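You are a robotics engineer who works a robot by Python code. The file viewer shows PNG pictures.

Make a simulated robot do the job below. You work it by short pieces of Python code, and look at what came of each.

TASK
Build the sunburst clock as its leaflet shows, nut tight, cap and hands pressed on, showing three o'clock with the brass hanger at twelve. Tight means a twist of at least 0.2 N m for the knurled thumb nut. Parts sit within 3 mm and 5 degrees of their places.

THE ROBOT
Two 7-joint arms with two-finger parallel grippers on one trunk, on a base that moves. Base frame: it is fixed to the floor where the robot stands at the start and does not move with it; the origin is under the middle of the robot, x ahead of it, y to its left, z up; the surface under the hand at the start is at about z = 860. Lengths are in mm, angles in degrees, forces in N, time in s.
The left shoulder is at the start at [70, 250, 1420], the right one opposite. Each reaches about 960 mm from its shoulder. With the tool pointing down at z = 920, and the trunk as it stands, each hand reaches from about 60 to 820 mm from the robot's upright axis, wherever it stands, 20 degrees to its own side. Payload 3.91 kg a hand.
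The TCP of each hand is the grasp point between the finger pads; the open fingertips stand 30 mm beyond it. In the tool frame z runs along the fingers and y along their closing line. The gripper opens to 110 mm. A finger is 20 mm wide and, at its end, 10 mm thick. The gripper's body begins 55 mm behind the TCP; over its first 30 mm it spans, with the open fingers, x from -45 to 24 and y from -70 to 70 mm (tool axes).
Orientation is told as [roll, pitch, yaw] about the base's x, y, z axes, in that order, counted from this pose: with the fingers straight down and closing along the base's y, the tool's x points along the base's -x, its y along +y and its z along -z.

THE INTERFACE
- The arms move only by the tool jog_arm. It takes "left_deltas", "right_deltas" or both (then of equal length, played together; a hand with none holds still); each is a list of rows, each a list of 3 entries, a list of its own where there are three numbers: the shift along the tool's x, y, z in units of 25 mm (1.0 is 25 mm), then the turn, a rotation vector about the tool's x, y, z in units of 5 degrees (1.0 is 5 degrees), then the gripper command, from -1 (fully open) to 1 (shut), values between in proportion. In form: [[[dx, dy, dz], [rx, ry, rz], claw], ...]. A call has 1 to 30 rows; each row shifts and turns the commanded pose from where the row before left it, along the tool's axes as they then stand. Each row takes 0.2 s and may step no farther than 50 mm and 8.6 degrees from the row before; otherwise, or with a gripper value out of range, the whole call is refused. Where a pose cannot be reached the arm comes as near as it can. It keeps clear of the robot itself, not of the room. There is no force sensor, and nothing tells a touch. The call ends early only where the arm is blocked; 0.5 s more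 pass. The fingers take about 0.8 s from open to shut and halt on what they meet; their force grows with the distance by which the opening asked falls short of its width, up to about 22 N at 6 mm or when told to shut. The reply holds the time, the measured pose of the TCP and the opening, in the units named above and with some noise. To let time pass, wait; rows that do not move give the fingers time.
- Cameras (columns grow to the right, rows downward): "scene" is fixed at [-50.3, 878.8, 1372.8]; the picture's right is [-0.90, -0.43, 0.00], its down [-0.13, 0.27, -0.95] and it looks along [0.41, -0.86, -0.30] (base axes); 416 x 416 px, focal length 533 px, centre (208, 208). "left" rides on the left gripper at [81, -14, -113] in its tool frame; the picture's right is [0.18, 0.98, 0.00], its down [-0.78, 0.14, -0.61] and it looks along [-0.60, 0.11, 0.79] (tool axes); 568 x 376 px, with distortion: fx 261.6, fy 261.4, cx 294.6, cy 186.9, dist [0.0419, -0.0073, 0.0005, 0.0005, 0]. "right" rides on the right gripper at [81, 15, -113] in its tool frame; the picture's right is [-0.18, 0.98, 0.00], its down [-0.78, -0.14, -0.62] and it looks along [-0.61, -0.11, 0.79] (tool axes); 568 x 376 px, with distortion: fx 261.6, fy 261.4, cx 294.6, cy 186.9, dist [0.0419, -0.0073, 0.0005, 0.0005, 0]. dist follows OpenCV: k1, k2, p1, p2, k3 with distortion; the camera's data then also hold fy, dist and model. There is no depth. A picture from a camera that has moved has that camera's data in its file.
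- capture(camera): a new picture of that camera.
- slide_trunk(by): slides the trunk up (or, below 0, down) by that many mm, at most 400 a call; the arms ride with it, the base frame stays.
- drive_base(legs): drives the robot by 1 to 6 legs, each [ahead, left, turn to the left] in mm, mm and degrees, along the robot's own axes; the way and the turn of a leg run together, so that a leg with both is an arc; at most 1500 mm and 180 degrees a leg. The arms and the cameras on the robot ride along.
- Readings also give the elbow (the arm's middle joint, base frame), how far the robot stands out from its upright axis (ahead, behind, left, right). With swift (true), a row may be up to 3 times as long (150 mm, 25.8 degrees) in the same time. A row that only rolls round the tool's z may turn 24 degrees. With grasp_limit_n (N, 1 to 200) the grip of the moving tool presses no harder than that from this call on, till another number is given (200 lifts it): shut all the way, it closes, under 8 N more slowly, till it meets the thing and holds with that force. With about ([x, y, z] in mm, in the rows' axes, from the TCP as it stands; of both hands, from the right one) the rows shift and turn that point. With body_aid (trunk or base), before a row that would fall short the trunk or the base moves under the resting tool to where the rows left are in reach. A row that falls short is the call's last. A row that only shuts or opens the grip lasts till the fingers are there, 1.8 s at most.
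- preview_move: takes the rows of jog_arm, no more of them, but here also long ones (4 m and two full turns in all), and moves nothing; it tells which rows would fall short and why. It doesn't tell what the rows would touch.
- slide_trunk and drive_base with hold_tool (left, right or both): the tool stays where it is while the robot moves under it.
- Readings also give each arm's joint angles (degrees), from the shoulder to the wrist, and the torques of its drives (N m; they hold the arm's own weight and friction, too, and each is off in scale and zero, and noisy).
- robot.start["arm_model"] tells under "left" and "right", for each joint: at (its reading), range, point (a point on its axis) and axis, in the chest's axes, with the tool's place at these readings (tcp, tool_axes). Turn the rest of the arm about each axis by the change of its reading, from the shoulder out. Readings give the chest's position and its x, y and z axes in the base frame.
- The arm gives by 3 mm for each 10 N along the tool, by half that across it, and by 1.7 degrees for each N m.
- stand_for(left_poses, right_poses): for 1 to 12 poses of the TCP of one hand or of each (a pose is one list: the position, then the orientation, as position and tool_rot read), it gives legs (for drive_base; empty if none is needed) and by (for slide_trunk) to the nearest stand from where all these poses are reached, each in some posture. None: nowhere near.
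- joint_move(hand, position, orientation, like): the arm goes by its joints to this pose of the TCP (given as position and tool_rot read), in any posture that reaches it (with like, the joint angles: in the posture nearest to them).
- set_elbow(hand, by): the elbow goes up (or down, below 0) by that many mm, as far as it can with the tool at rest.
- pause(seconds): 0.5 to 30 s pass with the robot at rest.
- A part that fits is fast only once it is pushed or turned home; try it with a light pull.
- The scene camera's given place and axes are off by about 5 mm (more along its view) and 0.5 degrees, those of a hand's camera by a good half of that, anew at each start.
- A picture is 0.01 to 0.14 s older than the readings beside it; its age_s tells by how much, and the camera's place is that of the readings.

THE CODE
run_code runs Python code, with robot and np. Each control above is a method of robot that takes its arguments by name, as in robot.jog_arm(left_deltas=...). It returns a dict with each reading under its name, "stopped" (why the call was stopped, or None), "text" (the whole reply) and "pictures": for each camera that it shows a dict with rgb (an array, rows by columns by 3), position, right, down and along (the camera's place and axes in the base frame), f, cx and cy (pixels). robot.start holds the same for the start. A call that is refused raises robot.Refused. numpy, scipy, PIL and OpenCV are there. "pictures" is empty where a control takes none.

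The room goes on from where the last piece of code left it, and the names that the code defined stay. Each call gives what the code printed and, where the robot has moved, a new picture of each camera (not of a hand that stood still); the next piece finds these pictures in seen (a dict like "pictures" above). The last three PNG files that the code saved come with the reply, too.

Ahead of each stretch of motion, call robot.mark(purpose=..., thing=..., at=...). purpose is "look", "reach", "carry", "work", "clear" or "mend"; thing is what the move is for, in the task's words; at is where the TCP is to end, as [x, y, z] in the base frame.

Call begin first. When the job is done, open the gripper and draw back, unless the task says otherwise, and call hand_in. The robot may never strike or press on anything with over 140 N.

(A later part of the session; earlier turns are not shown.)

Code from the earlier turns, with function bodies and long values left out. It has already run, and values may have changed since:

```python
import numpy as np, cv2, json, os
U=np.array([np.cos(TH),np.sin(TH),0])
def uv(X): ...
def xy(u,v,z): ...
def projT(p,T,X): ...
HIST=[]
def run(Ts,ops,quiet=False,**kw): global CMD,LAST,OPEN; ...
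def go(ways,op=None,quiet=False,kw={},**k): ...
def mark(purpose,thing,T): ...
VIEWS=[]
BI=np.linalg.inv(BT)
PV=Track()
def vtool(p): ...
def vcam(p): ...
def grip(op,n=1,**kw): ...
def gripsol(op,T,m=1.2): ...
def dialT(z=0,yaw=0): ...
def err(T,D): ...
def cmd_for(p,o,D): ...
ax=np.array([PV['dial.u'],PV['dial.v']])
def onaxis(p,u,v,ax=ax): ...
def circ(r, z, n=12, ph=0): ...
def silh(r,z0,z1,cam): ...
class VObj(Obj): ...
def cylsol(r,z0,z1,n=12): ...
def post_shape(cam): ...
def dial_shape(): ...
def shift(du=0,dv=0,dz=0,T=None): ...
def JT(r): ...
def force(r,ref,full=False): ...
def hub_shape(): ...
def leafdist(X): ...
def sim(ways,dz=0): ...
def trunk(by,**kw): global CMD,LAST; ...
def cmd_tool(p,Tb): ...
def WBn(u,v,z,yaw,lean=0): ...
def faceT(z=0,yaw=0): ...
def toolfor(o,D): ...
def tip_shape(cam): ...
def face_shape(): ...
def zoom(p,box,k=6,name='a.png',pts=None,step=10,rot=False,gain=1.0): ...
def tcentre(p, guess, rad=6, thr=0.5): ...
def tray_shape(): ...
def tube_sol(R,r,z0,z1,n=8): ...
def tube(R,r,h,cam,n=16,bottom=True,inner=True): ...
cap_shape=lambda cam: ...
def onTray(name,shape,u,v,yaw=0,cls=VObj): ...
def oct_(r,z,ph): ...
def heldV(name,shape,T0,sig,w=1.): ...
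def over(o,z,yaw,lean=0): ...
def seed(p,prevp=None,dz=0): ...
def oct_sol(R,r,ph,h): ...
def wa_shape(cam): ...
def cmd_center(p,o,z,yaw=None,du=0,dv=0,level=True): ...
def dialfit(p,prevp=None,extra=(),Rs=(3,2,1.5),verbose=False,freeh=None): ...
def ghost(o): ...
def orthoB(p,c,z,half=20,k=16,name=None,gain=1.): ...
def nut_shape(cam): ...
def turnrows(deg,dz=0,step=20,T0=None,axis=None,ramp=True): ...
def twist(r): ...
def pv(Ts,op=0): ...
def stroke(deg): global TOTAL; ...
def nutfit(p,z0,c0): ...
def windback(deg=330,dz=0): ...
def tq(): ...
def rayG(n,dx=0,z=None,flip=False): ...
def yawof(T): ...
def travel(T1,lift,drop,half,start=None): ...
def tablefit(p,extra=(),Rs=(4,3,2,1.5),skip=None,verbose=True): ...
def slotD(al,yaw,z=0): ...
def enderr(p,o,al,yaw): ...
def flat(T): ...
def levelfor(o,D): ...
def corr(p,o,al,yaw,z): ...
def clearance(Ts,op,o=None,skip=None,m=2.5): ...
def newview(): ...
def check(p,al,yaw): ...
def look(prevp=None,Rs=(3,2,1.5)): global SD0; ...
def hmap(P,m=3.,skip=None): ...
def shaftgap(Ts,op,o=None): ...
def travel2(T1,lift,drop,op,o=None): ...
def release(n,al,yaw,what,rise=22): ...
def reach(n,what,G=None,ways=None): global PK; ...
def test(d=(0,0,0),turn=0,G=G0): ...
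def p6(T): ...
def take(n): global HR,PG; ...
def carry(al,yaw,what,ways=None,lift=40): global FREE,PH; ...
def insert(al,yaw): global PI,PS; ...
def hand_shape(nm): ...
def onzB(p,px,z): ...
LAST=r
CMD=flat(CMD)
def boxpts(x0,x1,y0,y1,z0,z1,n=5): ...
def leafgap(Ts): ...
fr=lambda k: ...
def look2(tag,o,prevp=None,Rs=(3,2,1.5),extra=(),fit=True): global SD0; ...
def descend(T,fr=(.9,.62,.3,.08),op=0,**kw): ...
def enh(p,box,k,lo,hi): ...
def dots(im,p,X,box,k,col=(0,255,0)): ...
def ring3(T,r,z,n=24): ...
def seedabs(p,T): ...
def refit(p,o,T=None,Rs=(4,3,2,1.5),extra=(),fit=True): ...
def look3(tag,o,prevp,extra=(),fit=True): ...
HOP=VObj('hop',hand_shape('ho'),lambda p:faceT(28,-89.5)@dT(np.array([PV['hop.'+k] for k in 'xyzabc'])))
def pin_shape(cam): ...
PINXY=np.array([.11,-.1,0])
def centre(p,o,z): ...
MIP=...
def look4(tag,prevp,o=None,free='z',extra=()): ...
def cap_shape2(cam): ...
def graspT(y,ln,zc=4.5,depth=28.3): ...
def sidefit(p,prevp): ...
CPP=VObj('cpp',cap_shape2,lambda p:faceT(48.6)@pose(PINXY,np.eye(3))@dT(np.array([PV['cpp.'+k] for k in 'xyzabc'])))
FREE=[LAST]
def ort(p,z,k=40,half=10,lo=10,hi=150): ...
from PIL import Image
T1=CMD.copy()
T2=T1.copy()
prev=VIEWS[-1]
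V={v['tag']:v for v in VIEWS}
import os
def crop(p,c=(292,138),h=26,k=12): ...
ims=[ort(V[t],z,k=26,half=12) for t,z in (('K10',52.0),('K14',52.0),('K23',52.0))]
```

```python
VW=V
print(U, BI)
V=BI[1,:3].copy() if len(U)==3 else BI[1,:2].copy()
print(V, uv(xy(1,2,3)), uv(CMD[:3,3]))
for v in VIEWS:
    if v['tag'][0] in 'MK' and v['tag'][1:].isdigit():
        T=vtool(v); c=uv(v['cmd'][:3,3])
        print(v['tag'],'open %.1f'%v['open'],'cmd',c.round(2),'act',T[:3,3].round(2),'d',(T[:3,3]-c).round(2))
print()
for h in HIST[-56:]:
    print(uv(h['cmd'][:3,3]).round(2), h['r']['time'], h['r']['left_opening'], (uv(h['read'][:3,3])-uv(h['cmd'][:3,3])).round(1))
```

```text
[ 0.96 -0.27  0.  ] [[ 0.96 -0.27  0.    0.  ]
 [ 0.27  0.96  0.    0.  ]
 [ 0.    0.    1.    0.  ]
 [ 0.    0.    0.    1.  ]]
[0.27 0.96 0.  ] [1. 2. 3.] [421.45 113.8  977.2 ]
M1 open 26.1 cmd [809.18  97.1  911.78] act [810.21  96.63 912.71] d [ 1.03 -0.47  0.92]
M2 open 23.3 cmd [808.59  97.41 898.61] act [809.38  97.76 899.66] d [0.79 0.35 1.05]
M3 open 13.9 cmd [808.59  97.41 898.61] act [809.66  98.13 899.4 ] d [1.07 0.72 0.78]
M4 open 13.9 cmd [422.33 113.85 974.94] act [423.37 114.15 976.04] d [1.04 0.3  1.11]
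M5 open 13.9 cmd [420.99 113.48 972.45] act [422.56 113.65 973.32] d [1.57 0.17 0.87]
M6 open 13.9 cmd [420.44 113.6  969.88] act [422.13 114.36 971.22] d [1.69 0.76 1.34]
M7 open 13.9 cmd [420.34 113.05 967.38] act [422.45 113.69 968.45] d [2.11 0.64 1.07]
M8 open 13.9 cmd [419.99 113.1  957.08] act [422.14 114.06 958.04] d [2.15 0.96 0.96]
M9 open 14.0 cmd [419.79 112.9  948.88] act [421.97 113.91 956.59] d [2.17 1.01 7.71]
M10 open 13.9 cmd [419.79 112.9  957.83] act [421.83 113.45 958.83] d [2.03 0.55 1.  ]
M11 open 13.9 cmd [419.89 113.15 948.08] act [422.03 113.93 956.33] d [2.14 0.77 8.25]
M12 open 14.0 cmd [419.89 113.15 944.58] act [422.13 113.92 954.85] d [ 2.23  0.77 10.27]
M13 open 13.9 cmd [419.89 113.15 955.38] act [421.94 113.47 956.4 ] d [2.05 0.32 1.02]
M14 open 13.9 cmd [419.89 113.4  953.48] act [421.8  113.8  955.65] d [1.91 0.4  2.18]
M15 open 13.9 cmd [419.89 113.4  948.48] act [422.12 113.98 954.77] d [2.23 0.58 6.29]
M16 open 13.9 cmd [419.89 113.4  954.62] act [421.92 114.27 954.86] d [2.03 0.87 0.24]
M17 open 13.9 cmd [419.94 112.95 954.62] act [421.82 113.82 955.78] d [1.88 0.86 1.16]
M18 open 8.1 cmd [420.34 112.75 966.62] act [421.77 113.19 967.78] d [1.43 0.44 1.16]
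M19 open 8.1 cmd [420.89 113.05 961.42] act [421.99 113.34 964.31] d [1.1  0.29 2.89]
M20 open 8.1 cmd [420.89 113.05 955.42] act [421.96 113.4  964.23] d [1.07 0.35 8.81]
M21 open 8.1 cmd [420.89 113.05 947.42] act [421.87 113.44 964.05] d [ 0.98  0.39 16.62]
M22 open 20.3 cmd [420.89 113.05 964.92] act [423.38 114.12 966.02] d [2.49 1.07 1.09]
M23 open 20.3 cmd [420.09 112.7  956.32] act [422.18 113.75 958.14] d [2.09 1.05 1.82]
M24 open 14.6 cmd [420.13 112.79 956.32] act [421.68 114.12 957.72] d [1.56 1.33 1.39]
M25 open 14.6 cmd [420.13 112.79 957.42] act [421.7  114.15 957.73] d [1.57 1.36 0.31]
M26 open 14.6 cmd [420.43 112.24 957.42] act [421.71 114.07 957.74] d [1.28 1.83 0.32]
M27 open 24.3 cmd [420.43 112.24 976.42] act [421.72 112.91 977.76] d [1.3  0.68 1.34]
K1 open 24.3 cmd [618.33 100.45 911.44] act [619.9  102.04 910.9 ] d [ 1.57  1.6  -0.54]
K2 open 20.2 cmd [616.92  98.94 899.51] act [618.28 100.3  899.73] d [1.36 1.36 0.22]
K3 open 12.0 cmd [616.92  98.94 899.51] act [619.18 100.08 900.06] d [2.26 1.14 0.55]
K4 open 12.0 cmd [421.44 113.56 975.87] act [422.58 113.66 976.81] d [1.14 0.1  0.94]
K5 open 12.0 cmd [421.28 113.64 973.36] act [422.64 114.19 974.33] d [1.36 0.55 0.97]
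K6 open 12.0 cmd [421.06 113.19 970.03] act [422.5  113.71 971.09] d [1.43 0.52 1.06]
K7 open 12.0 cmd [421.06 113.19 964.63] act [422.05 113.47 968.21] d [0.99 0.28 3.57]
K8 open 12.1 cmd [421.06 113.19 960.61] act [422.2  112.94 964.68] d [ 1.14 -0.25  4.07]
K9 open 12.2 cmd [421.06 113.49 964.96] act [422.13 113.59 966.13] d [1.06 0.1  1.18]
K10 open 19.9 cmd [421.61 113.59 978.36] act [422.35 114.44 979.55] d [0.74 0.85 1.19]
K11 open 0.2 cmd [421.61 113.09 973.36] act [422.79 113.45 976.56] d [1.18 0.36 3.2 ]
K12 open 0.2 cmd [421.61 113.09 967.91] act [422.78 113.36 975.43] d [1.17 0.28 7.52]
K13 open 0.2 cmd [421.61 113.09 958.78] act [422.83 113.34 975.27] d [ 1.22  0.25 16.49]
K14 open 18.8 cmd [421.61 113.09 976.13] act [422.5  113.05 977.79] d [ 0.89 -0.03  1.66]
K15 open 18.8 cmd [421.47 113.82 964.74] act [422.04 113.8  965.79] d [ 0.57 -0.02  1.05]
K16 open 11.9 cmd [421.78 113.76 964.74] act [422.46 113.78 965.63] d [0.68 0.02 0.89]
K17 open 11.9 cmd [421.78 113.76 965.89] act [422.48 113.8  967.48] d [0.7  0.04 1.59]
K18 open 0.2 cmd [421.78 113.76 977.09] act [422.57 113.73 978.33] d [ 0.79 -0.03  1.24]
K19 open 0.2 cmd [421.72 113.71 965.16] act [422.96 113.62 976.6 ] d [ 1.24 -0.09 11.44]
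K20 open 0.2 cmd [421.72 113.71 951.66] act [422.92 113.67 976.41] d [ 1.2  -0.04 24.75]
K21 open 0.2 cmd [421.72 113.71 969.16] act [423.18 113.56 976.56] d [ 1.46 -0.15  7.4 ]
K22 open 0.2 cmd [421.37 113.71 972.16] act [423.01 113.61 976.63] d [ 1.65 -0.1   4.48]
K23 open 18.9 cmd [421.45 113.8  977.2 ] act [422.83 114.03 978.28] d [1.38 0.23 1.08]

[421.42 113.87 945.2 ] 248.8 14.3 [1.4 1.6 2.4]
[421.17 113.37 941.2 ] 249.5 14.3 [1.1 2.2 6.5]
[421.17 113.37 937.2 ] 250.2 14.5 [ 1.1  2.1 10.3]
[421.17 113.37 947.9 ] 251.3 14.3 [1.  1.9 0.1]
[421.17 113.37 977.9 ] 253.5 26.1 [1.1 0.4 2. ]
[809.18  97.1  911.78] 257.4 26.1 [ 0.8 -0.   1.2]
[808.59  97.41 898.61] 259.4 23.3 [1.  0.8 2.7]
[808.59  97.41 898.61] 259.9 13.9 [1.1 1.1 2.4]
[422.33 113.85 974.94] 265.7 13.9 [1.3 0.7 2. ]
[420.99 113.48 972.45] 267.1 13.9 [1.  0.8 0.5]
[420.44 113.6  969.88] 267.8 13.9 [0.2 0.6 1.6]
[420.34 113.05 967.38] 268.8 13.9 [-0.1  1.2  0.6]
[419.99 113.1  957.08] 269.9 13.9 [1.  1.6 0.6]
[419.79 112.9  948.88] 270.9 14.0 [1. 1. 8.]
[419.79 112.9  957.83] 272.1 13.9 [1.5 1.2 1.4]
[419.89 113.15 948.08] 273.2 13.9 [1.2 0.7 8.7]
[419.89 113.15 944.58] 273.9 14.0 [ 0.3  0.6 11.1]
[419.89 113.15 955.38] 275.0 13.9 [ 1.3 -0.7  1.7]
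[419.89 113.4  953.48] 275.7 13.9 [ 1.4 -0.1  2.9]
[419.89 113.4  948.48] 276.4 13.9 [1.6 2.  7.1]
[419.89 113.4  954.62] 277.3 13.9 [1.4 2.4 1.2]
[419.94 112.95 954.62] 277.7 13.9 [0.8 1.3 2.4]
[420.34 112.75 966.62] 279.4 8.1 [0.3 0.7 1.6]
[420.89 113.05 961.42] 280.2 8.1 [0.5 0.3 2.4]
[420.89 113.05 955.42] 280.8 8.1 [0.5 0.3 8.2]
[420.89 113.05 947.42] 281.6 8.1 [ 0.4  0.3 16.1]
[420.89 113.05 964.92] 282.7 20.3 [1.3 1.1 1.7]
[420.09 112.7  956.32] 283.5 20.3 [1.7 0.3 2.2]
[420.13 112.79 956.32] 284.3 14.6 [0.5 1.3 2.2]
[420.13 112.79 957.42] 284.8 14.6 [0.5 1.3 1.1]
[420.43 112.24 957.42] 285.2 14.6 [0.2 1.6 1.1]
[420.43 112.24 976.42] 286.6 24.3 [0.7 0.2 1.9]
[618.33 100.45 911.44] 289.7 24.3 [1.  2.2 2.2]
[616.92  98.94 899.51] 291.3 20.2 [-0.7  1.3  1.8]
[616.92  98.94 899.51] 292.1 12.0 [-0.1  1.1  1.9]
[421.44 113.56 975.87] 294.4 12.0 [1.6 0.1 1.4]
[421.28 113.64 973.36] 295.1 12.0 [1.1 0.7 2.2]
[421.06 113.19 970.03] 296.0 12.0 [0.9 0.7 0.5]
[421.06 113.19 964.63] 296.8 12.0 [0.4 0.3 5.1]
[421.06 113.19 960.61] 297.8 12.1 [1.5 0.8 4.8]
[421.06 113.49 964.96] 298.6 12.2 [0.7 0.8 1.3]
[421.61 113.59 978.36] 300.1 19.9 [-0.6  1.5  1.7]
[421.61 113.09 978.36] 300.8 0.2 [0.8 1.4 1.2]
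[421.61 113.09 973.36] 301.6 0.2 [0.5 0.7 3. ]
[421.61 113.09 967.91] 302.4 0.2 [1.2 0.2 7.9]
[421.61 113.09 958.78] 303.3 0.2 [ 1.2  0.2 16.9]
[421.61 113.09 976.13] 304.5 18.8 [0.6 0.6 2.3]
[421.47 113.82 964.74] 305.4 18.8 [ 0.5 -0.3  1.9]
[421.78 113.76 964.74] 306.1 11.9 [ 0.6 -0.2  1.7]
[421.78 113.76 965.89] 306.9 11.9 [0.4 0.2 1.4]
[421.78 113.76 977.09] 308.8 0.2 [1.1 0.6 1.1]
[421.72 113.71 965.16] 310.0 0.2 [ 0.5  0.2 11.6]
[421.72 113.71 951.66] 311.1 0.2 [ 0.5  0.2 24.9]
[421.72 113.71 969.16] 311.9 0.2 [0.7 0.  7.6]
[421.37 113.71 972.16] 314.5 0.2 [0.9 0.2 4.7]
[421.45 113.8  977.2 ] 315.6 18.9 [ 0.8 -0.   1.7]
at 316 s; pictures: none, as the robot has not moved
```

```python
VW={v['tag']:v for v in VIEWS}
def crp(p,c=(292,138),h=26,k=12,lo=10,hi=200):
    im=p['rgb'][c[1]-h:c[1]+h,c[0]-h:c[0]+h].astype(np.float32)
    im=cv2.resize(im,None,fx=k,fy=k,interpolation=cv2.INTER_CUBIC); im=np.ascontiguousarray(np.clip((im-lo)/(hi-lo)*255,0,255).astype(np.uint8)); cv2.putText(im,p['tag'],(5,20),0,.7,(255,255,0),2); return im
def ctr(p,z): return tuple(int(round(x)) for x in projT(p,vcam(p),(faceT(z)[:3,3]+PINXY)[None])[0])
print([v['tag'] for v in VIEWS[-75:-48]])
Image.fromarray(np.hstack([crp(VW[t],ctr(VW[t],48)) for t in ('M22','M23','M27')])).save('a1.png')
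Image.fromarray(np.hstack([crp(VW[t],ctr(VW[t],48)) for t in ('K4','K5','K6')])).save('b1.png')
Image.fromarray(np.hstack([crp(VW[t],ctr(VW[t],48)) for t in ('M4','M5','M6')])).save('c1.png')
print({k:round(float(x),2) for k,x in PV.items() if not any(k.startswith(t+'.') for t in VW) and not k[0]=='r'})
```

```text
['F64', 'F65', 'F66', 'F67', 'F68', 'F69', 'F70', 'F71', 'F72', 'H1', 'H2', 'H3', 'H4', 'H5', 'H6', 'H7', 'H8', 'H9', 'H10', 'H11', 'H12', 'H13', 'H14', 'H15', 'H16', 'M1', 'M2']
{'mx': 0.17, 'my': 0.17, 'mz': -1.27, 'ma': 0.12, 'mb': -0.07, 'mc': -0.02, 'zt': 857.88, 'dial.ab': 101.71, 'dial.ad': 86.01, 'dial.hb': 22.49, 'dial.hd': 4.94, 'padw': 9.74, 'L0.x': 0.48, 'L0.y': 0.42, 'L0.z': -0.02, 'L0.a': -0.04, 'L0.b': 0.03, 'L0.c': -0.08, 'L1.x': -0.04, 'L1.y': -0.23, 'L1.z': 0.19, 'L1.a': 0.02, 'L1.b': -0.0, 'L1.c': 0.01, 'dial.u': 422.29, 'dial.v': 113.9, 'dial.yaw': 0.11, 'hr.x': -0.09, 'hr.y': -0.57, 'hr.z': 0.15, 'hr.a': -0.13, 'hr.b': -0.13, 'hr.c': 0.1, 'post.s': 15.93, 'post.h': 13.63, 'post.r1': 5.04, 'post.h1': 26.5, 'post.r2': 2.56, 'post.h2': 37.52, 'post.r3': 1.73, 'post.h3': 53.29, 'hub.a': 27.84, 'hub.h': 15.72, 'hub.sw': 6.44, 'hub.rs': 19.02, 'hub.q': 15.85, 'hub0.u': 829.2, 'hub0.v': -42.24, 'hub0.yaw': -0.02, 'hh.x': 0.07, 'hh.y': 0.22, 'hh.z': 0.38, 'hh.a': 0.12, 'hh.b': -0.09, 'hh.c': 0.19, 'hb.x': -0.16, 'hb.y': 0.2, 'hb.z': 0.04, 'hb.a': 0.03, 'hb.b': 0.02, 'hb.c': -0.16, 'tray.L': 259.97, 'tray.W': 123.74, 'tray.h': 7.56, 'wa.R': 12.0, 'wa.r': 5.23, 'wa.h': 1.9, 'nut.R': 12.89, 'nut.r': 5.27, 'nut.h': 9.81, 'cap.R': 6.47, 'cap.h': 8.64, 'tray.u': 715.06, 'tray.v': 141.61, 'tray.yaw': -0.03, 'wa0.u': 670.39, 'wa0.v': 159.19, 'wa0.yaw': 0.0, 'nut0.u': 655.57, 'nut0.v': 111.01, 'nut0.yaw': -0.0, 'cap0.u': 618.23, 'cap0.v': 99.94, 'cap0.yaw':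 0.0, 'wa.ph': -0.03, 'padtip': 30.53, 'padgap': 0.99, 'hw.x': 0.0, 'hw.y': 0.0, 'hw.z': 0.0, 'hw.a': 0.0, 'hw.b': 0.0, 'hw.c': 0.0, 'wa1.u': 664.94, 'wa1.v': 159.08, 'wa1.yaw': -0.0, 'tray2.u': 715.03, 'tray2.v': 140.04, 'tray2.yaw': 0.38, 'nut1.u': 655.63, 'nut1.v': 108.39, 'nut1.yaw': 5.44, 'hn.x': -0.41, 'hn.y': -1.12, 'hn.z': 0.11, 'hn.a': 0.01, 'hn.b': 0.03, 'hn.c': 1.29, 'np.z': 17.44, 'np.c': -16.84, 'hr7.x': -1.07, 'hr7.y': -0.01, 'hr7.z': 0.04, 'hr7.a': -0.12, 'hr7.b': -0.04, 'hr7.c': 0.13, 'pr7.x': 0.0, 'pr7.y': 0.0, 'pr7.z': 0.0, 'pr7.a': 0.0, 'pr7.b': 0.0, 'pr7.c': 0.0, 'hr4.x': -0.54, 'hr4.y': 0.07, 'hr4.z': -0.09, 'hr4.a': -0.07, 'hr4.b': -0.24, 'hr4.c': -0.06, 'pr4.x': 0.0, 'pr4.y': 0.0, 'pr4.z': 0.0, 'pr4.a': 0.0, 'pr4.b': 0.0, 'pr4.c': 0.0, 'hr9.x': 0.51, 'hr9.y': 0.05, 'hr9.z': 0.13, 'hr9.a': -0.06, 'hr9.b': 0.26, 'hr9.c': -0.07, 'pr9.x': 0.0, 'pr9.y': 0.0, 'pr9.z': 0.0, 'pr9.a': 0.0, 'pr9.b': 0.0, 'pr9.c': 0.0, 'hr3.x': -0.52, 'hr3.y': -0.02, 'hr3.z': -0.1, 'hr3.a': -0.02, 'hr3.b': -0.25, 'hr3.c': 0.04, 'pr3.x': 0.0, 'pr3.y': 0.0, 'pr3.z': 0.0, 'pr3.a': 0.0, 'pr3.b': 0.0, 'pr3.c': 0.0, 'hr12.x': 0.22, 'hr12.y': 0.06, 'hr12.z': 0.05, 'hr12.a': -0.07, 'hr12.b': 0.06, 'hr12.c': -0.03, 'pr12.x': 0.0, 'pr12.y': 0.0, 'pr12.z': 0.0, 'pr12.a': 0.0, 'pr12.b': 0.0, 'pr12.c': 0.0, 'hr1.x': 0.5, 'hr1.y': 0.09, 'hr1.z': 0.13, 'hr1.a': -0.06, 'hr1.b': 0.25, 'hr1.c': 0.01, 'pr1.x': 0.0, 'pr1.y': 0.0, 'pr1.z': 0.0, 'pr1.a': 0.0, 'pr1.b': 0.0, 'pr1.c': 0.0, 'hr2.x': 0.64, 'hr2.y': 0.03, 'hr2.z': 0.15, 'hr2.a': -0.06, 'hr2.b': 0.31, 'hr2.c': -0.01, 'pr2.x': 0.0, 'pr2.y': 0.0, 'pr2.z': 0.0, 'pr2.a': 0.0, 'pr2.b': 0.0, 'pr2.c': 0.0, 'hr5.x': 0.12, 'hr5.y': 0.05, 'hr5.z': 0.04, 'hr5.a': -0.05, 'hr5.b': 0.07, 'hr5.c': -0.04, 'pr5.x': 0.0, 'pr5.y': 0.0, 'pr5.z': 0.0, 'pr5.a':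 0.0, 'pr5.b': 0.0, 'pr5.c': 0.0, 'hr6.x': -0.14, 'hr6.y': -0.01, 'hr6.z': -0.03, 'hr6.a': -0.05, 'hr6.b': -0.07, 'hr6.c': 0.01, 'pr6.x': 0.0, 'pr6.y': 0.0, 'pr6.z': 0.0, 'pr6.a': 0.0, 'pr6.b': 0.0, 'pr6.c': 0.0, 'hr10.x': 0.57, 'hr10.y': -0.0, 'hr10.z': -0.11, 'hr10.a': -0.05, 'hr10.b': 0.1, 'hr10.c': -0.02, 'pr10.x': 0.0, 'pr10.y': 0.0, 'pr10.z': 0.0, 'pr10.a': 0.0, 'pr10.b': 0.0, 'pr10.c': 0.0, 'hr8.x': 0.47, 'hr8.y': 0.05, 'hr8.z': -0.11, 'hr8.a': -0.07, 'hr8.b': 0.07, 'hr8.c': -0.04, 'pr8.x': 0.0, 'pr8.y': 0.0, 'pr8.z': 0.0, 'pr8.a': 0.0, 'pr8.b': 0.0, 'pr8.c': 0.0, 'hr11.x': 0.12, 'hr11.y': 0.02, 'hr11.z': 0.0, 'hr11.a': -0.06, 'hr11.b': 0.04, 'hr11.c': -0.01, 'ho.R': 7.94, 'ho.r': 3.29, 'ho.h': 9.14, 'ho.w': 9.29, 'ho.t': 0.97, 'ho.L1': 43.85, 'ho.L': 56.34, 'mi.R': 7.99, 'mi.r': 2.2, 'mi.h': 8.93, 'mi.w': 6.36, 'mi.t': 0.6, 'mi.L1': 73.47, 'mi.L': 86.3, 'hour0.u': 771.78, 'hour0.v': 170.05, 'hour0.yaw': -127.44, 'pr11.x': 0.0, 'pr11.y': 0.0, 'pr11.z': 0.0, 'pr11.a': 0.0, 'pr11.b': 0.0, 'pr11.c': 0.0, 'min0.u': 809.18, 'min0.v': 97.1, 'min0.yaw': -173.66, 'hho.x': 0.54, 'hho.y': -0.17, 'hho.z': -0.11, 'hho.a': 0.08, 'hho.b': -0.1, 'hho.c': -3.95, 'hop.x': -0.21, 'hop.y': 0.3, 'hop.z': 1.05, 'hop.a': -0.67, 'hop.b': -0.32, 'hop.c': 0.08, 'hmi.x': 0.3, 'hmi.y': -0.09, 'hmi.z': 2.71, 'hmi.a': 0.09, 'hmi.b': 0.35, 'hmi.c': 0.6, 'pin.x': 0.11, 'pin.y': -0.12, 'pin.r': 1.88, 'pin.h': 53.08, 'pin.r2': 2.87, 'pin.h2': 38.12, 'min0.z': 0.65, 'hour0.z': 0.88, 'mip.x': 0.02, 'mip.y': 0.24, 'mip.z': -0.15, 'mip.a': 0.42, 'mip.b': 0.02, 'mip.c': -0.0, 'cap0.z': 0.33, 'hca.x': 0.0, 'hca.y': 0.0, 'hca.z': 0.0, 'hca.a': 0.0, 'hca.b': 0.0, 'hca.c': 0.0, 'cpp.x': 0.0, 'cpp.y': 0.0, 'cpp.z': -0.2, 'cpp.a': 0.0, 'cpp.b': 0.0, 'cpp.c': 0.0}
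at 316 s; pictures: a1.png, b1.png, c1.png
```

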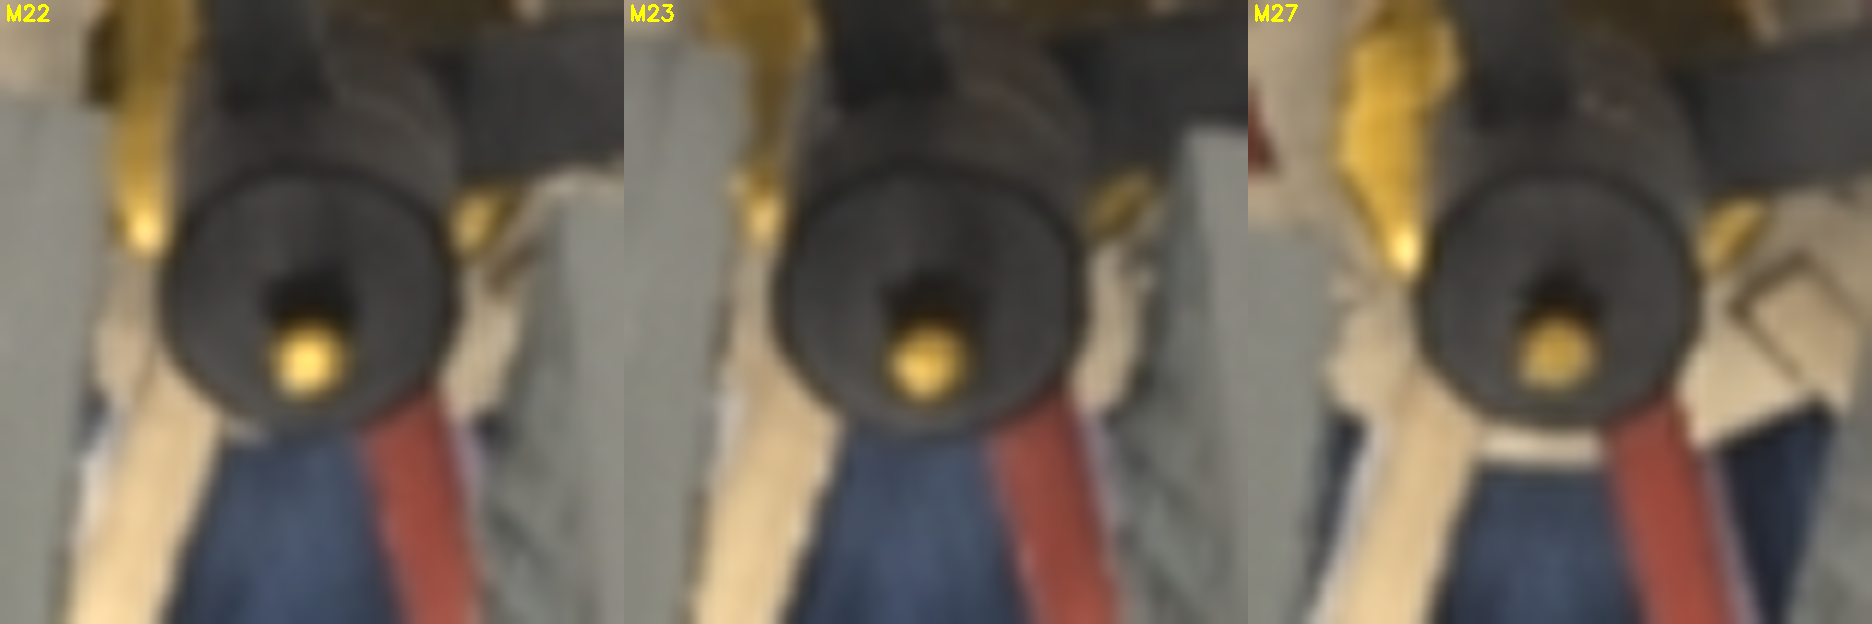

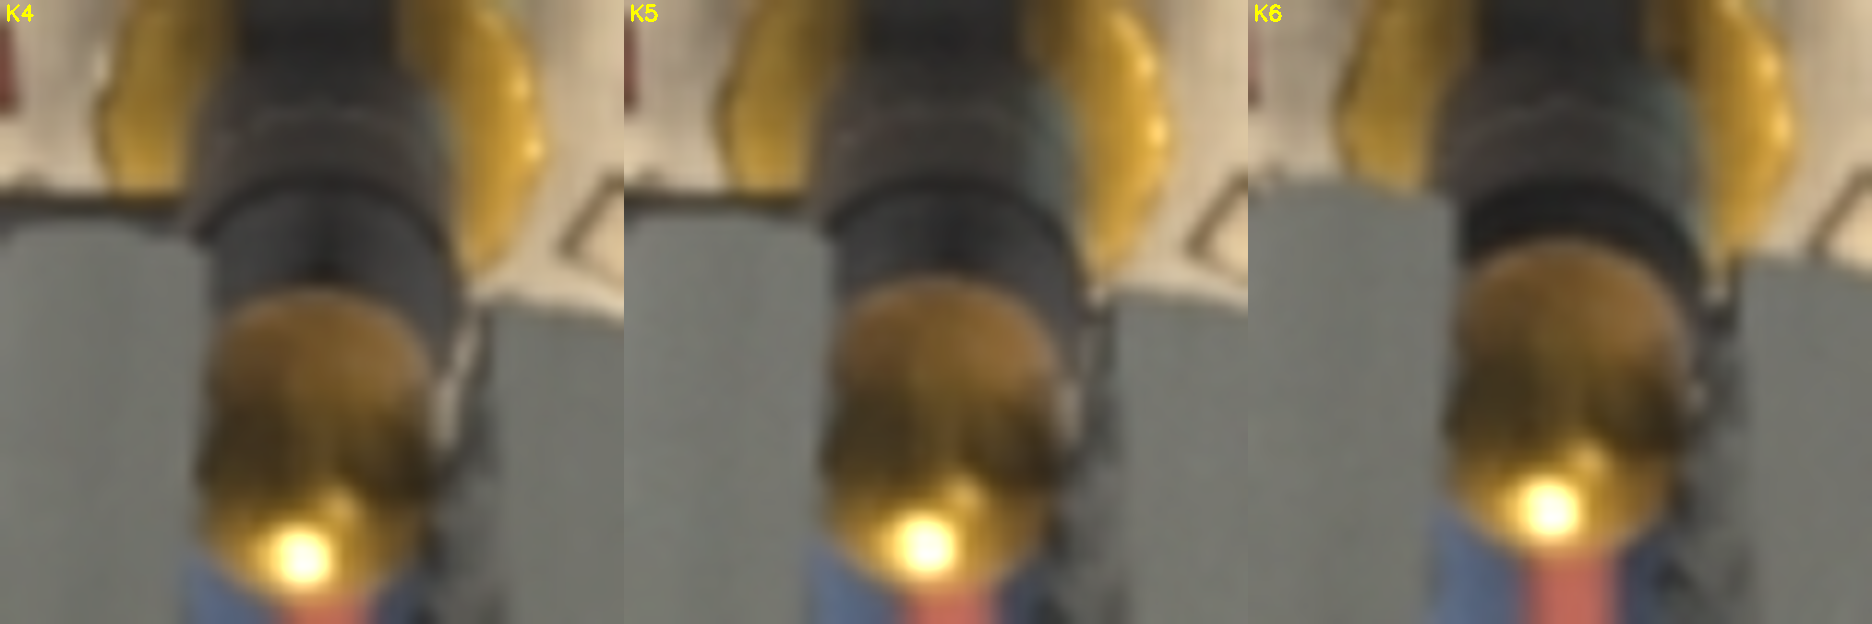

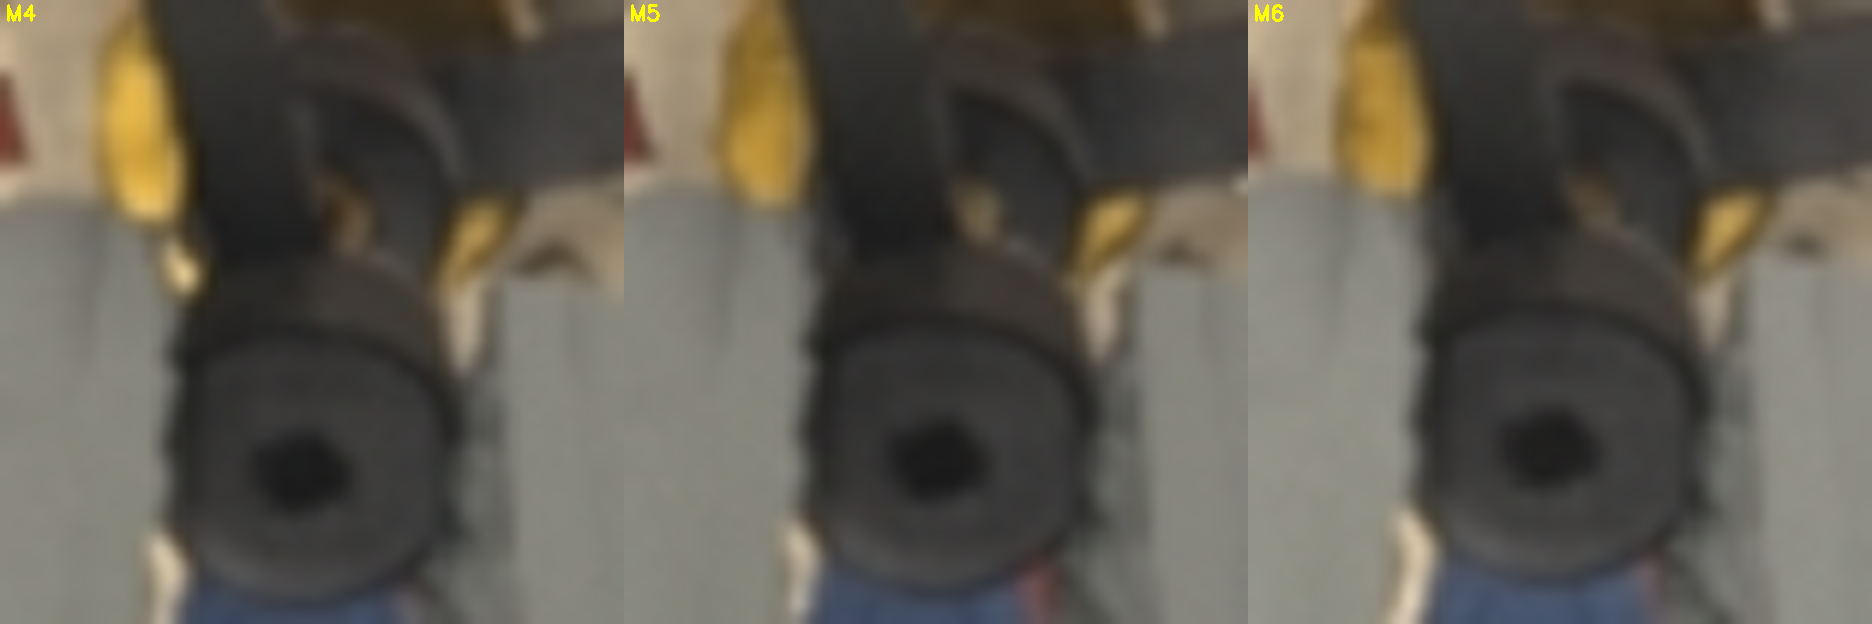

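```python
T2=CMD.copy(); T2[:3,3]=xy(421.35,113.7,965.6)
mark('reach','brass cap',T2)
prev=VIEWS[-1]
go([T2],op=17.5,quiet=True)
p=look4('K24',prev,o=CPP,extra=[HOP,MIP,ghost(CPP)])
```

```text
K24 tool-cmd [1.98 1.   0.89] rot [-0.35 -0.12 -0.13]
   K24 actual-cmd [ 1.23 -0.08  0.62] tool z 966.22 n 1889 res 0.45
      fingertips on dial [ 0.09 -0.02 49.72]
      part [ 0.11 -0.1  48.69] yaw 0.00 n 10
at 317 s; pictures: scene, left
```

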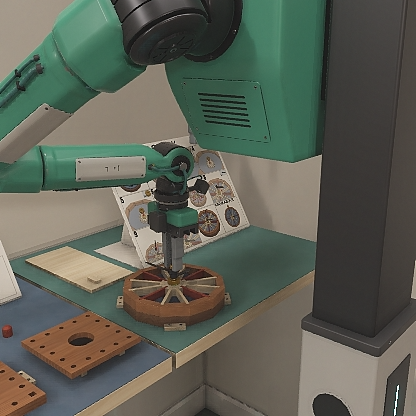

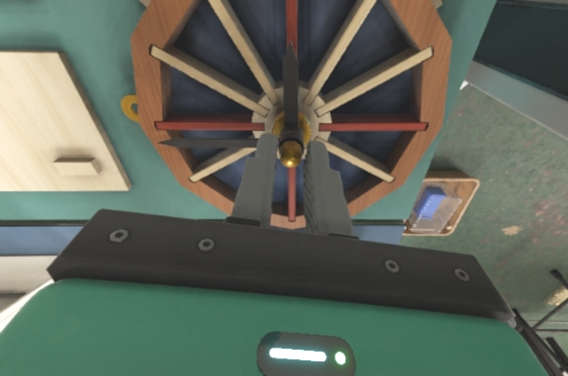

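```python
mark('work','brass cap',shift(0,0,1.3))
prev=VIEWS[-1]
grip(0,1,quiet=True,grasp_limit_n=2)
print(LAST['left_opening'],LAST['time'])
p=look4('K25',prev,o=CPP,extra=[HOP,MIP,ghost(CPP)])
if LAST['left_opening']<13.6:
    run([shift(0,0,0.6),shift(0,0,1.3)],[0,0],quiet=True)
    print(LAST['left_opening'])
    p=look4('K26',VIEWS[-1],o=CPP,extra=[HOP,MIP,ghost(CPP)])
    VW={v['tag']:v for v in VIEWS}
    Image.fromarray(np.hstack([ort(VW[t],52.,k=26,half=12) for t in ('K24','K25','K26')])).save('a1.png')
```

```text
12.4 317.7
K25 tool-cmd [1.5  1.47 0.23] rot [-0.12 -0.01 -0.19]
   K25 actual-cmd [1.33 0.16 0.86] tool z 966.46 n 1910 res 0.43
      fingertips on dial [ 0.28  0.15 49.96]
      part [ 0.11 -0.1  48.56] yaw 0.00 n 7
12.5
K26 tool-cmd [ 1.24  0.8  -0.66] rot [-0.16  0.02 -0.17]
   K26 actual-cmd [ 1.35 -0.   -0.03] tool z 966.87 n 1899 res 0.39
      fingertips on dial [ 0.26 -0.03 50.37]
      part [ 0.11 -0.1  48.87] yaw 0.00 n 6
at 318 s; pictures: scene, left, a1.png
```

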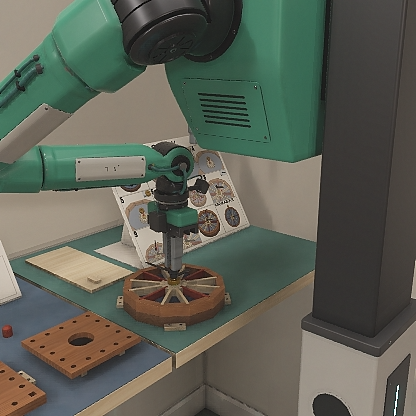

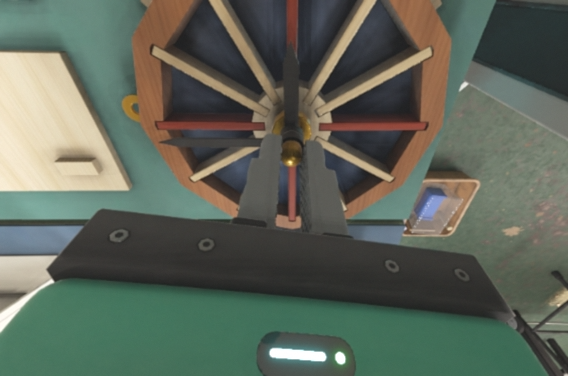

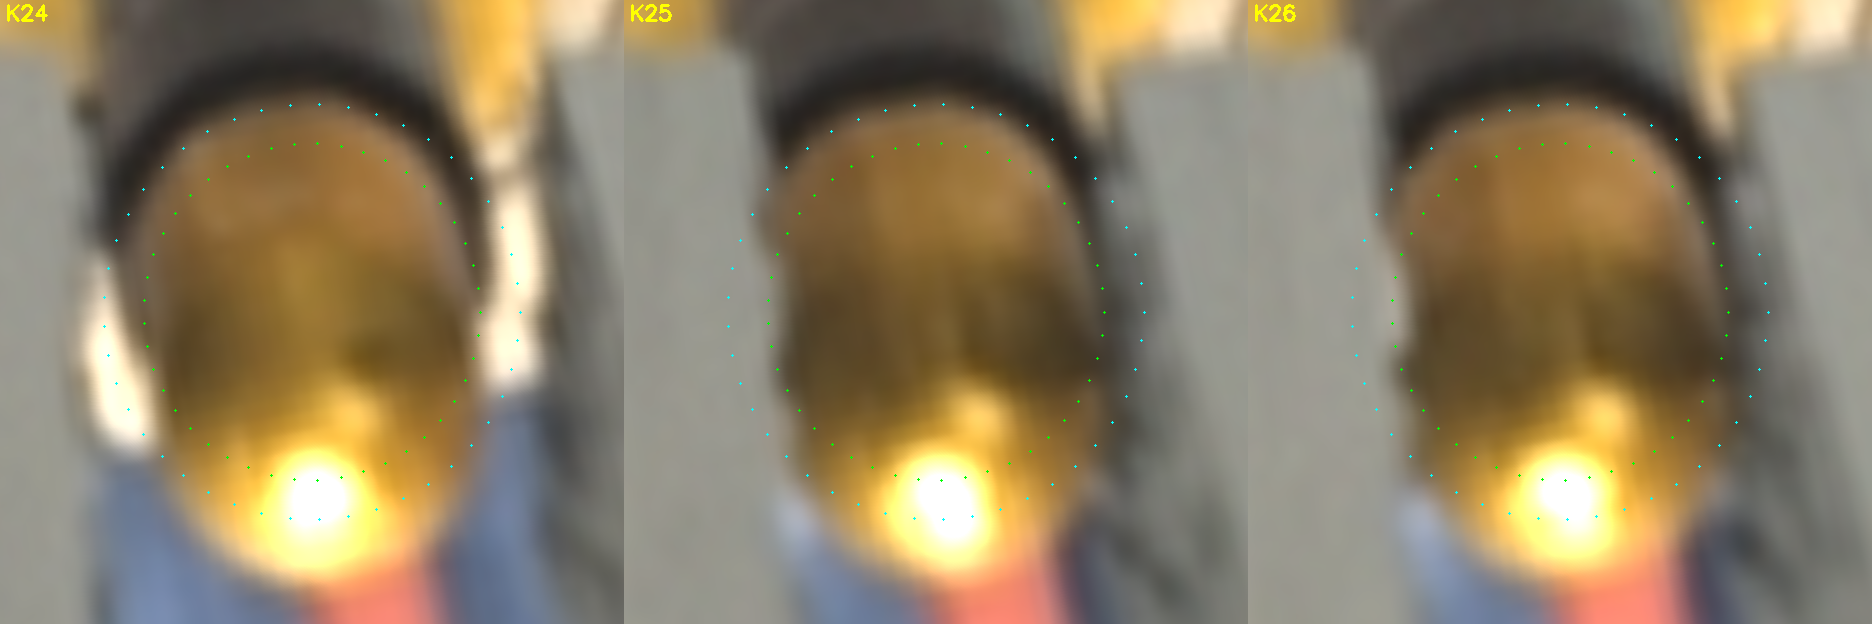

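```python
print(force(LAST,FREE)[0])
import matplotlib; matplotlib.use('Agg')
import matplotlib.pyplot as plt
def capz(p,R=6.47,plot=None):
    c=faceT(0)[:3,3]+PINXY; C=vcam(p)
    Tv=vtool(p); camp=(Tv@[81,-14,-113,1])[:3]; d=camp-c; a0=np.arctan2(d[1],d[0])
    zs=np.arange(40,56,0.05); prof=[]
    for a in a0+np.radians(np.arange(-30,31,5)):
        X=c+np.c_[np.full(len(zs),R*np.cos(a)),np.full(len(zs),R*np.sin(a)),zs]
        q=projT(p,C,X).astype(np.float32)
        prof.append(cv2.remap(p['rgb'].astype(np.float32),q[None,:,0],q[None,:,1],cv2.INTER_CUBIC)[0])
    pr=np.mean(prof,0); y=pr[:,0]
    lo=y[(zs>45)&(zs<49)].min(); i0=np.where((zs>45)&(zs<49)&(y==lo))[0][0]; hi=y[i0:i0+90].max()
    i=i0+np.argmax(y[i0:]>(lo+hi)/2)
    if plot is not None: plot.plot(zs,y,label=p['tag'])
    return zs[i],zs[i0],lo,hi
fig,ax=plt.subplots(figsize=(14,8))
for t in ['K%d'%i for i in range(6,27)]:
    v=VW[t]; r=capz(v,plot=ax if t in('K7','K8','K9','K10','K12','K14','K16','K17','K20','K23','K24','K25','K26') else None)
    T=vtool(v); print(t,'open %.1f'%v['open'],'tool z %.2f d %.2f'%(T[2,3],T[2,3]-v['cmd'][2,3]),'cap edge %.2f dark %.2f lo %.0f hi %.0f'%r)
ax.legend(); ax.grid(); fig.savefig('a1.png')
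```

```text
[-0.7   0.61 -3.84]
Traceback (most recent call last):
  File "code197", line 3, in <module>
    import matplotlib; matplotlib.use('Agg')
    ^^^^^^^^^^^^^^^^^
ModuleNotFoundError: No module named 'matplotlib'
at 318 s; pictures: none, as the robot has not moved
```

```python
def capz(p,R=6.47):
    c=faceT(0)[:3,3]+PINXY; C=vcam(p)
    Tv=vtool(p); camp=(Tv@[81,-14,-113,1])[:3]; d=camp-c; a0=np.arctan2(d[1],d[0])
    zs=np.arange(40,56,0.05); prof=[]
    for a in a0+np.radians(np.arange(-30,31,5)):
        X=c+np.c_[np.full(len(zs),R*np.cos(a)),np.full(len(zs),R*np.sin(a)),zs]
        q=projT(p,C,X).astype(np.float32)
        prof.append(cv2.remap(p['rgb'].astype(np.float32),np.ascontiguousarray(q[None,:,0]),np.ascontiguousarray(q[None,:,1]),cv2.INTER_CUBIC)[0])
    pr=np.mean(prof,0); y=pr[:,0]
    m=(zs>44)&(zs<49); lo=y[m].min(); i0=np.where(m&(y==lo))[0][0]; hi=y[i0:i0+110].max()
    i=i0+np.argmax(y[i0:]>(lo+hi)/2)
    top=y[(zs>41)&(zs<43)].mean(); j=i0-np.argmax(y[:i0][::-1]>(lo+top)/2)
    return zs[i],zs[j],lo,hi
for t in ['K%d'%i for i in range(6,27)]:
    v=VW[t]; r=capz(v)
    T=vtool(v); print(t,'open %.1f'%v['open'],'tool z %.2f d %.2f'%(T[2,3],T[2,3]-v['cmd'][2,3]),'cap edge %.2f collar edge %.2f lo %.0f hi %.0f'%r)
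```

```text
K6 open 12.0 tool z 971.09 d 1.06 cap edge 50.75 collar edge 44.20 lo 36 hi 70
K7 open 12.0 tool z 968.21 d 3.57 cap edge 48.15 collar edge 44.45 lo 35 hi 91
K8 open 12.1 tool z 964.68 d 4.07 cap edge 48.00 collar edge 44.50 lo 33 hi 85
K9 open 12.2 tool z 966.13 d 1.18 cap edge 50.80 collar edge 44.40 lo 33 hi 82
K10 open 19.9 tool z 979.55 d 1.19 cap edge 48.90 collar edge 44.10 lo 39 hi 98
K11 open 0.2 tool z 976.56 d 3.20 cap edge 49.15 collar edge 44.05 lo 40 hi 80
K12 open 0.2 tool z 975.43 d 7.52 cap edge 48.40 collar edge 44.05 lo 40 hi 76
K13 open 0.2 tool z 975.27 d 16.49 cap edge 48.10 collar edge 44.00 lo 40 hi 78
K14 open 18.8 tool z 977.79 d 1.66 cap edge 47.85 collar edge 43.85 lo 39 hi 87
K15 open 18.8 tool z 965.79 d 1.05 cap edge 47.95 collar edge 44.25 lo 36 hi 81
K16 open 11.9 tool z 965.63 d 0.89 cap edge 47.80 collar edge 44.25 lo 35 hi 80
K17 open 11.9 tool z 967.48 d 1.59 cap edge 49.55 collar edge 44.45 lo 34 hi 92
K18 open 0.2 tool z 978.33 d 1.24 cap edge 48.90 collar edge 44.05 lo 37 hi 85
K19 open 0.2 tool z 976.60 d 11.44 cap edge 48.80 collar edge 44.05 lo 38 hi 84
K20 open 0.2 tool z 976.41 d 24.75 cap edge 48.65 collar edge 44.10 lo 38 hi 88
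K21 open 0.2 tool z 976.56 d 7.40 cap edge 48.70 collar edge 44.10 lo 39 hi 89
K22 open 0.2 tool z 976.63 d 4.48 cap edge 48.85 collar edge 44.10 lo 37 hi 85
K23 open 18.9 tool z 978.28 d 1.08 cap edge 48.70 collar edge 44.05 lo 38 hi 94
K24 open 17.0 tool z 966.22 d 0.62 cap edge 48.70 collar edge 44.45 lo 32 hi 88
K25 open 12.4 tool z 966.46 d 0.86 cap edge 48.80 collar edge 44.35 lo 33 hi 87
K26 open 12.5 tool z 966.87 d -0.03 cap edge 48.75 collar edge 44.35 lo 34 hi 92
at 318 s; pictures: none, as the robot has not moved
```

```python
def rep(tag):
    p=look4(tag,VIEWS[-1],extra=[HOP,MIP,ghost(CPP)]); r=capz(p); print('      open',LAST['left_opening'],'cap edge %.2f collar edge %.2f'%r[:2],'F',force(LAST,FREE)[0].round(1)); return r[0]
mark('work','brass cap',shift(0,0,1.8))
run([shift(0,0,0.3),shift(0,0,0.7)],[0,0],quiet=True,grasp_limit_n=18)
z=rep('K27')
if z<49.2:
    run([shift(0,0,0.5),shift(0,0,1.0)],[0,0],quiet=True)
    z=rep('K28')
```

```text
K27 tool-cmd [ 0.88  0.57 -0.33] rot [-0.28 -0.02 -0.15]
   K27 actual-cmd [ 1.38 -0.09 -0.37] tool z 967.23 n 1887 res 0.42
      fingertips on dial [ 0.24 -0.08 50.73]
      open 11.6 cap edge 48.85 collar edge 44.45 F [-0.5 -0.7 -7.2]
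K28 tool-cmd [1.52 0.59 1.14] rot [-0.22 -0.01 -0.07]
   K28 actual-cmd [1.22 0.11 1.37] tool z 969.97 n 1878 res 0.40
      fingertips on dial [ 0.11  0.12 53.46]
      open 11.6 cap edge 50.90 collar edge 44.15 F [-0.1 -0.9 -0.6]
at 320 s; pictures: scene, left
```

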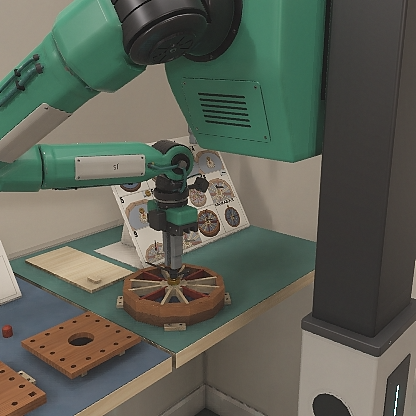

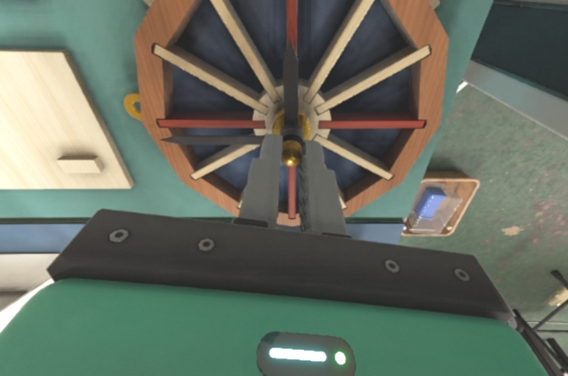

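```python
import linecache
def ort2(p,z,k=17,half=12,lo=15,hi=110):
    c=faceT(z)[:3,3]+PINXY; g=np.linspace(-half,half,2*half*k); Tv=vtool(p); ex,ey=Tv[:3,0].copy(),Tv[:3,1].copy(); ex[2]=ey[2]=0
    X=c+(-g[:,None,None])*ex+g[None,:,None]*ey; q=projT(p,vcam(p),X.reshape(-1,3)).reshape(len(g),len(g),2).astype(np.float32)
    im=cv2.remap(p['rgb'].astype(np.float32),np.ascontiguousarray(q[...,0]),np.ascontiguousarray(q[...,1]),cv2.INTER_CUBIC); im=np.ascontiguousarray(np.clip((im-lo)/(hi-lo)*255,0,255).astype(np.uint8)); n=len(g)
    for r_,col in((2,(0,255,0)),(8,(0,255,255))):
        for a in range(0,360,10 if r_>3 else 30): cv2.circle(im,(int(n/2+r_*k*np.cos(np.radians(a))),int(n/2+r_*k*np.sin(np.radians(a)))),1,col,-1)
    cv2.putText(im,p['tag'],(5,20),0,.7,(255,255,0),2); return im
VW={v['tag']:v for v in VIEWS}
tags=['M8','M9','M10','M11','M12','M13','M14','M15','M16','M17','M18','M19','M21','M22','M24','M27']
ims=[ort2(VW[t],47.2) for t in tags]
Image.fromarray(np.vstack([np.hstack(ims[i:i+4]) for i in (0,4,8,12)])).save('a1.png')
```

```text
at 320 s; pictures: a1.png
```

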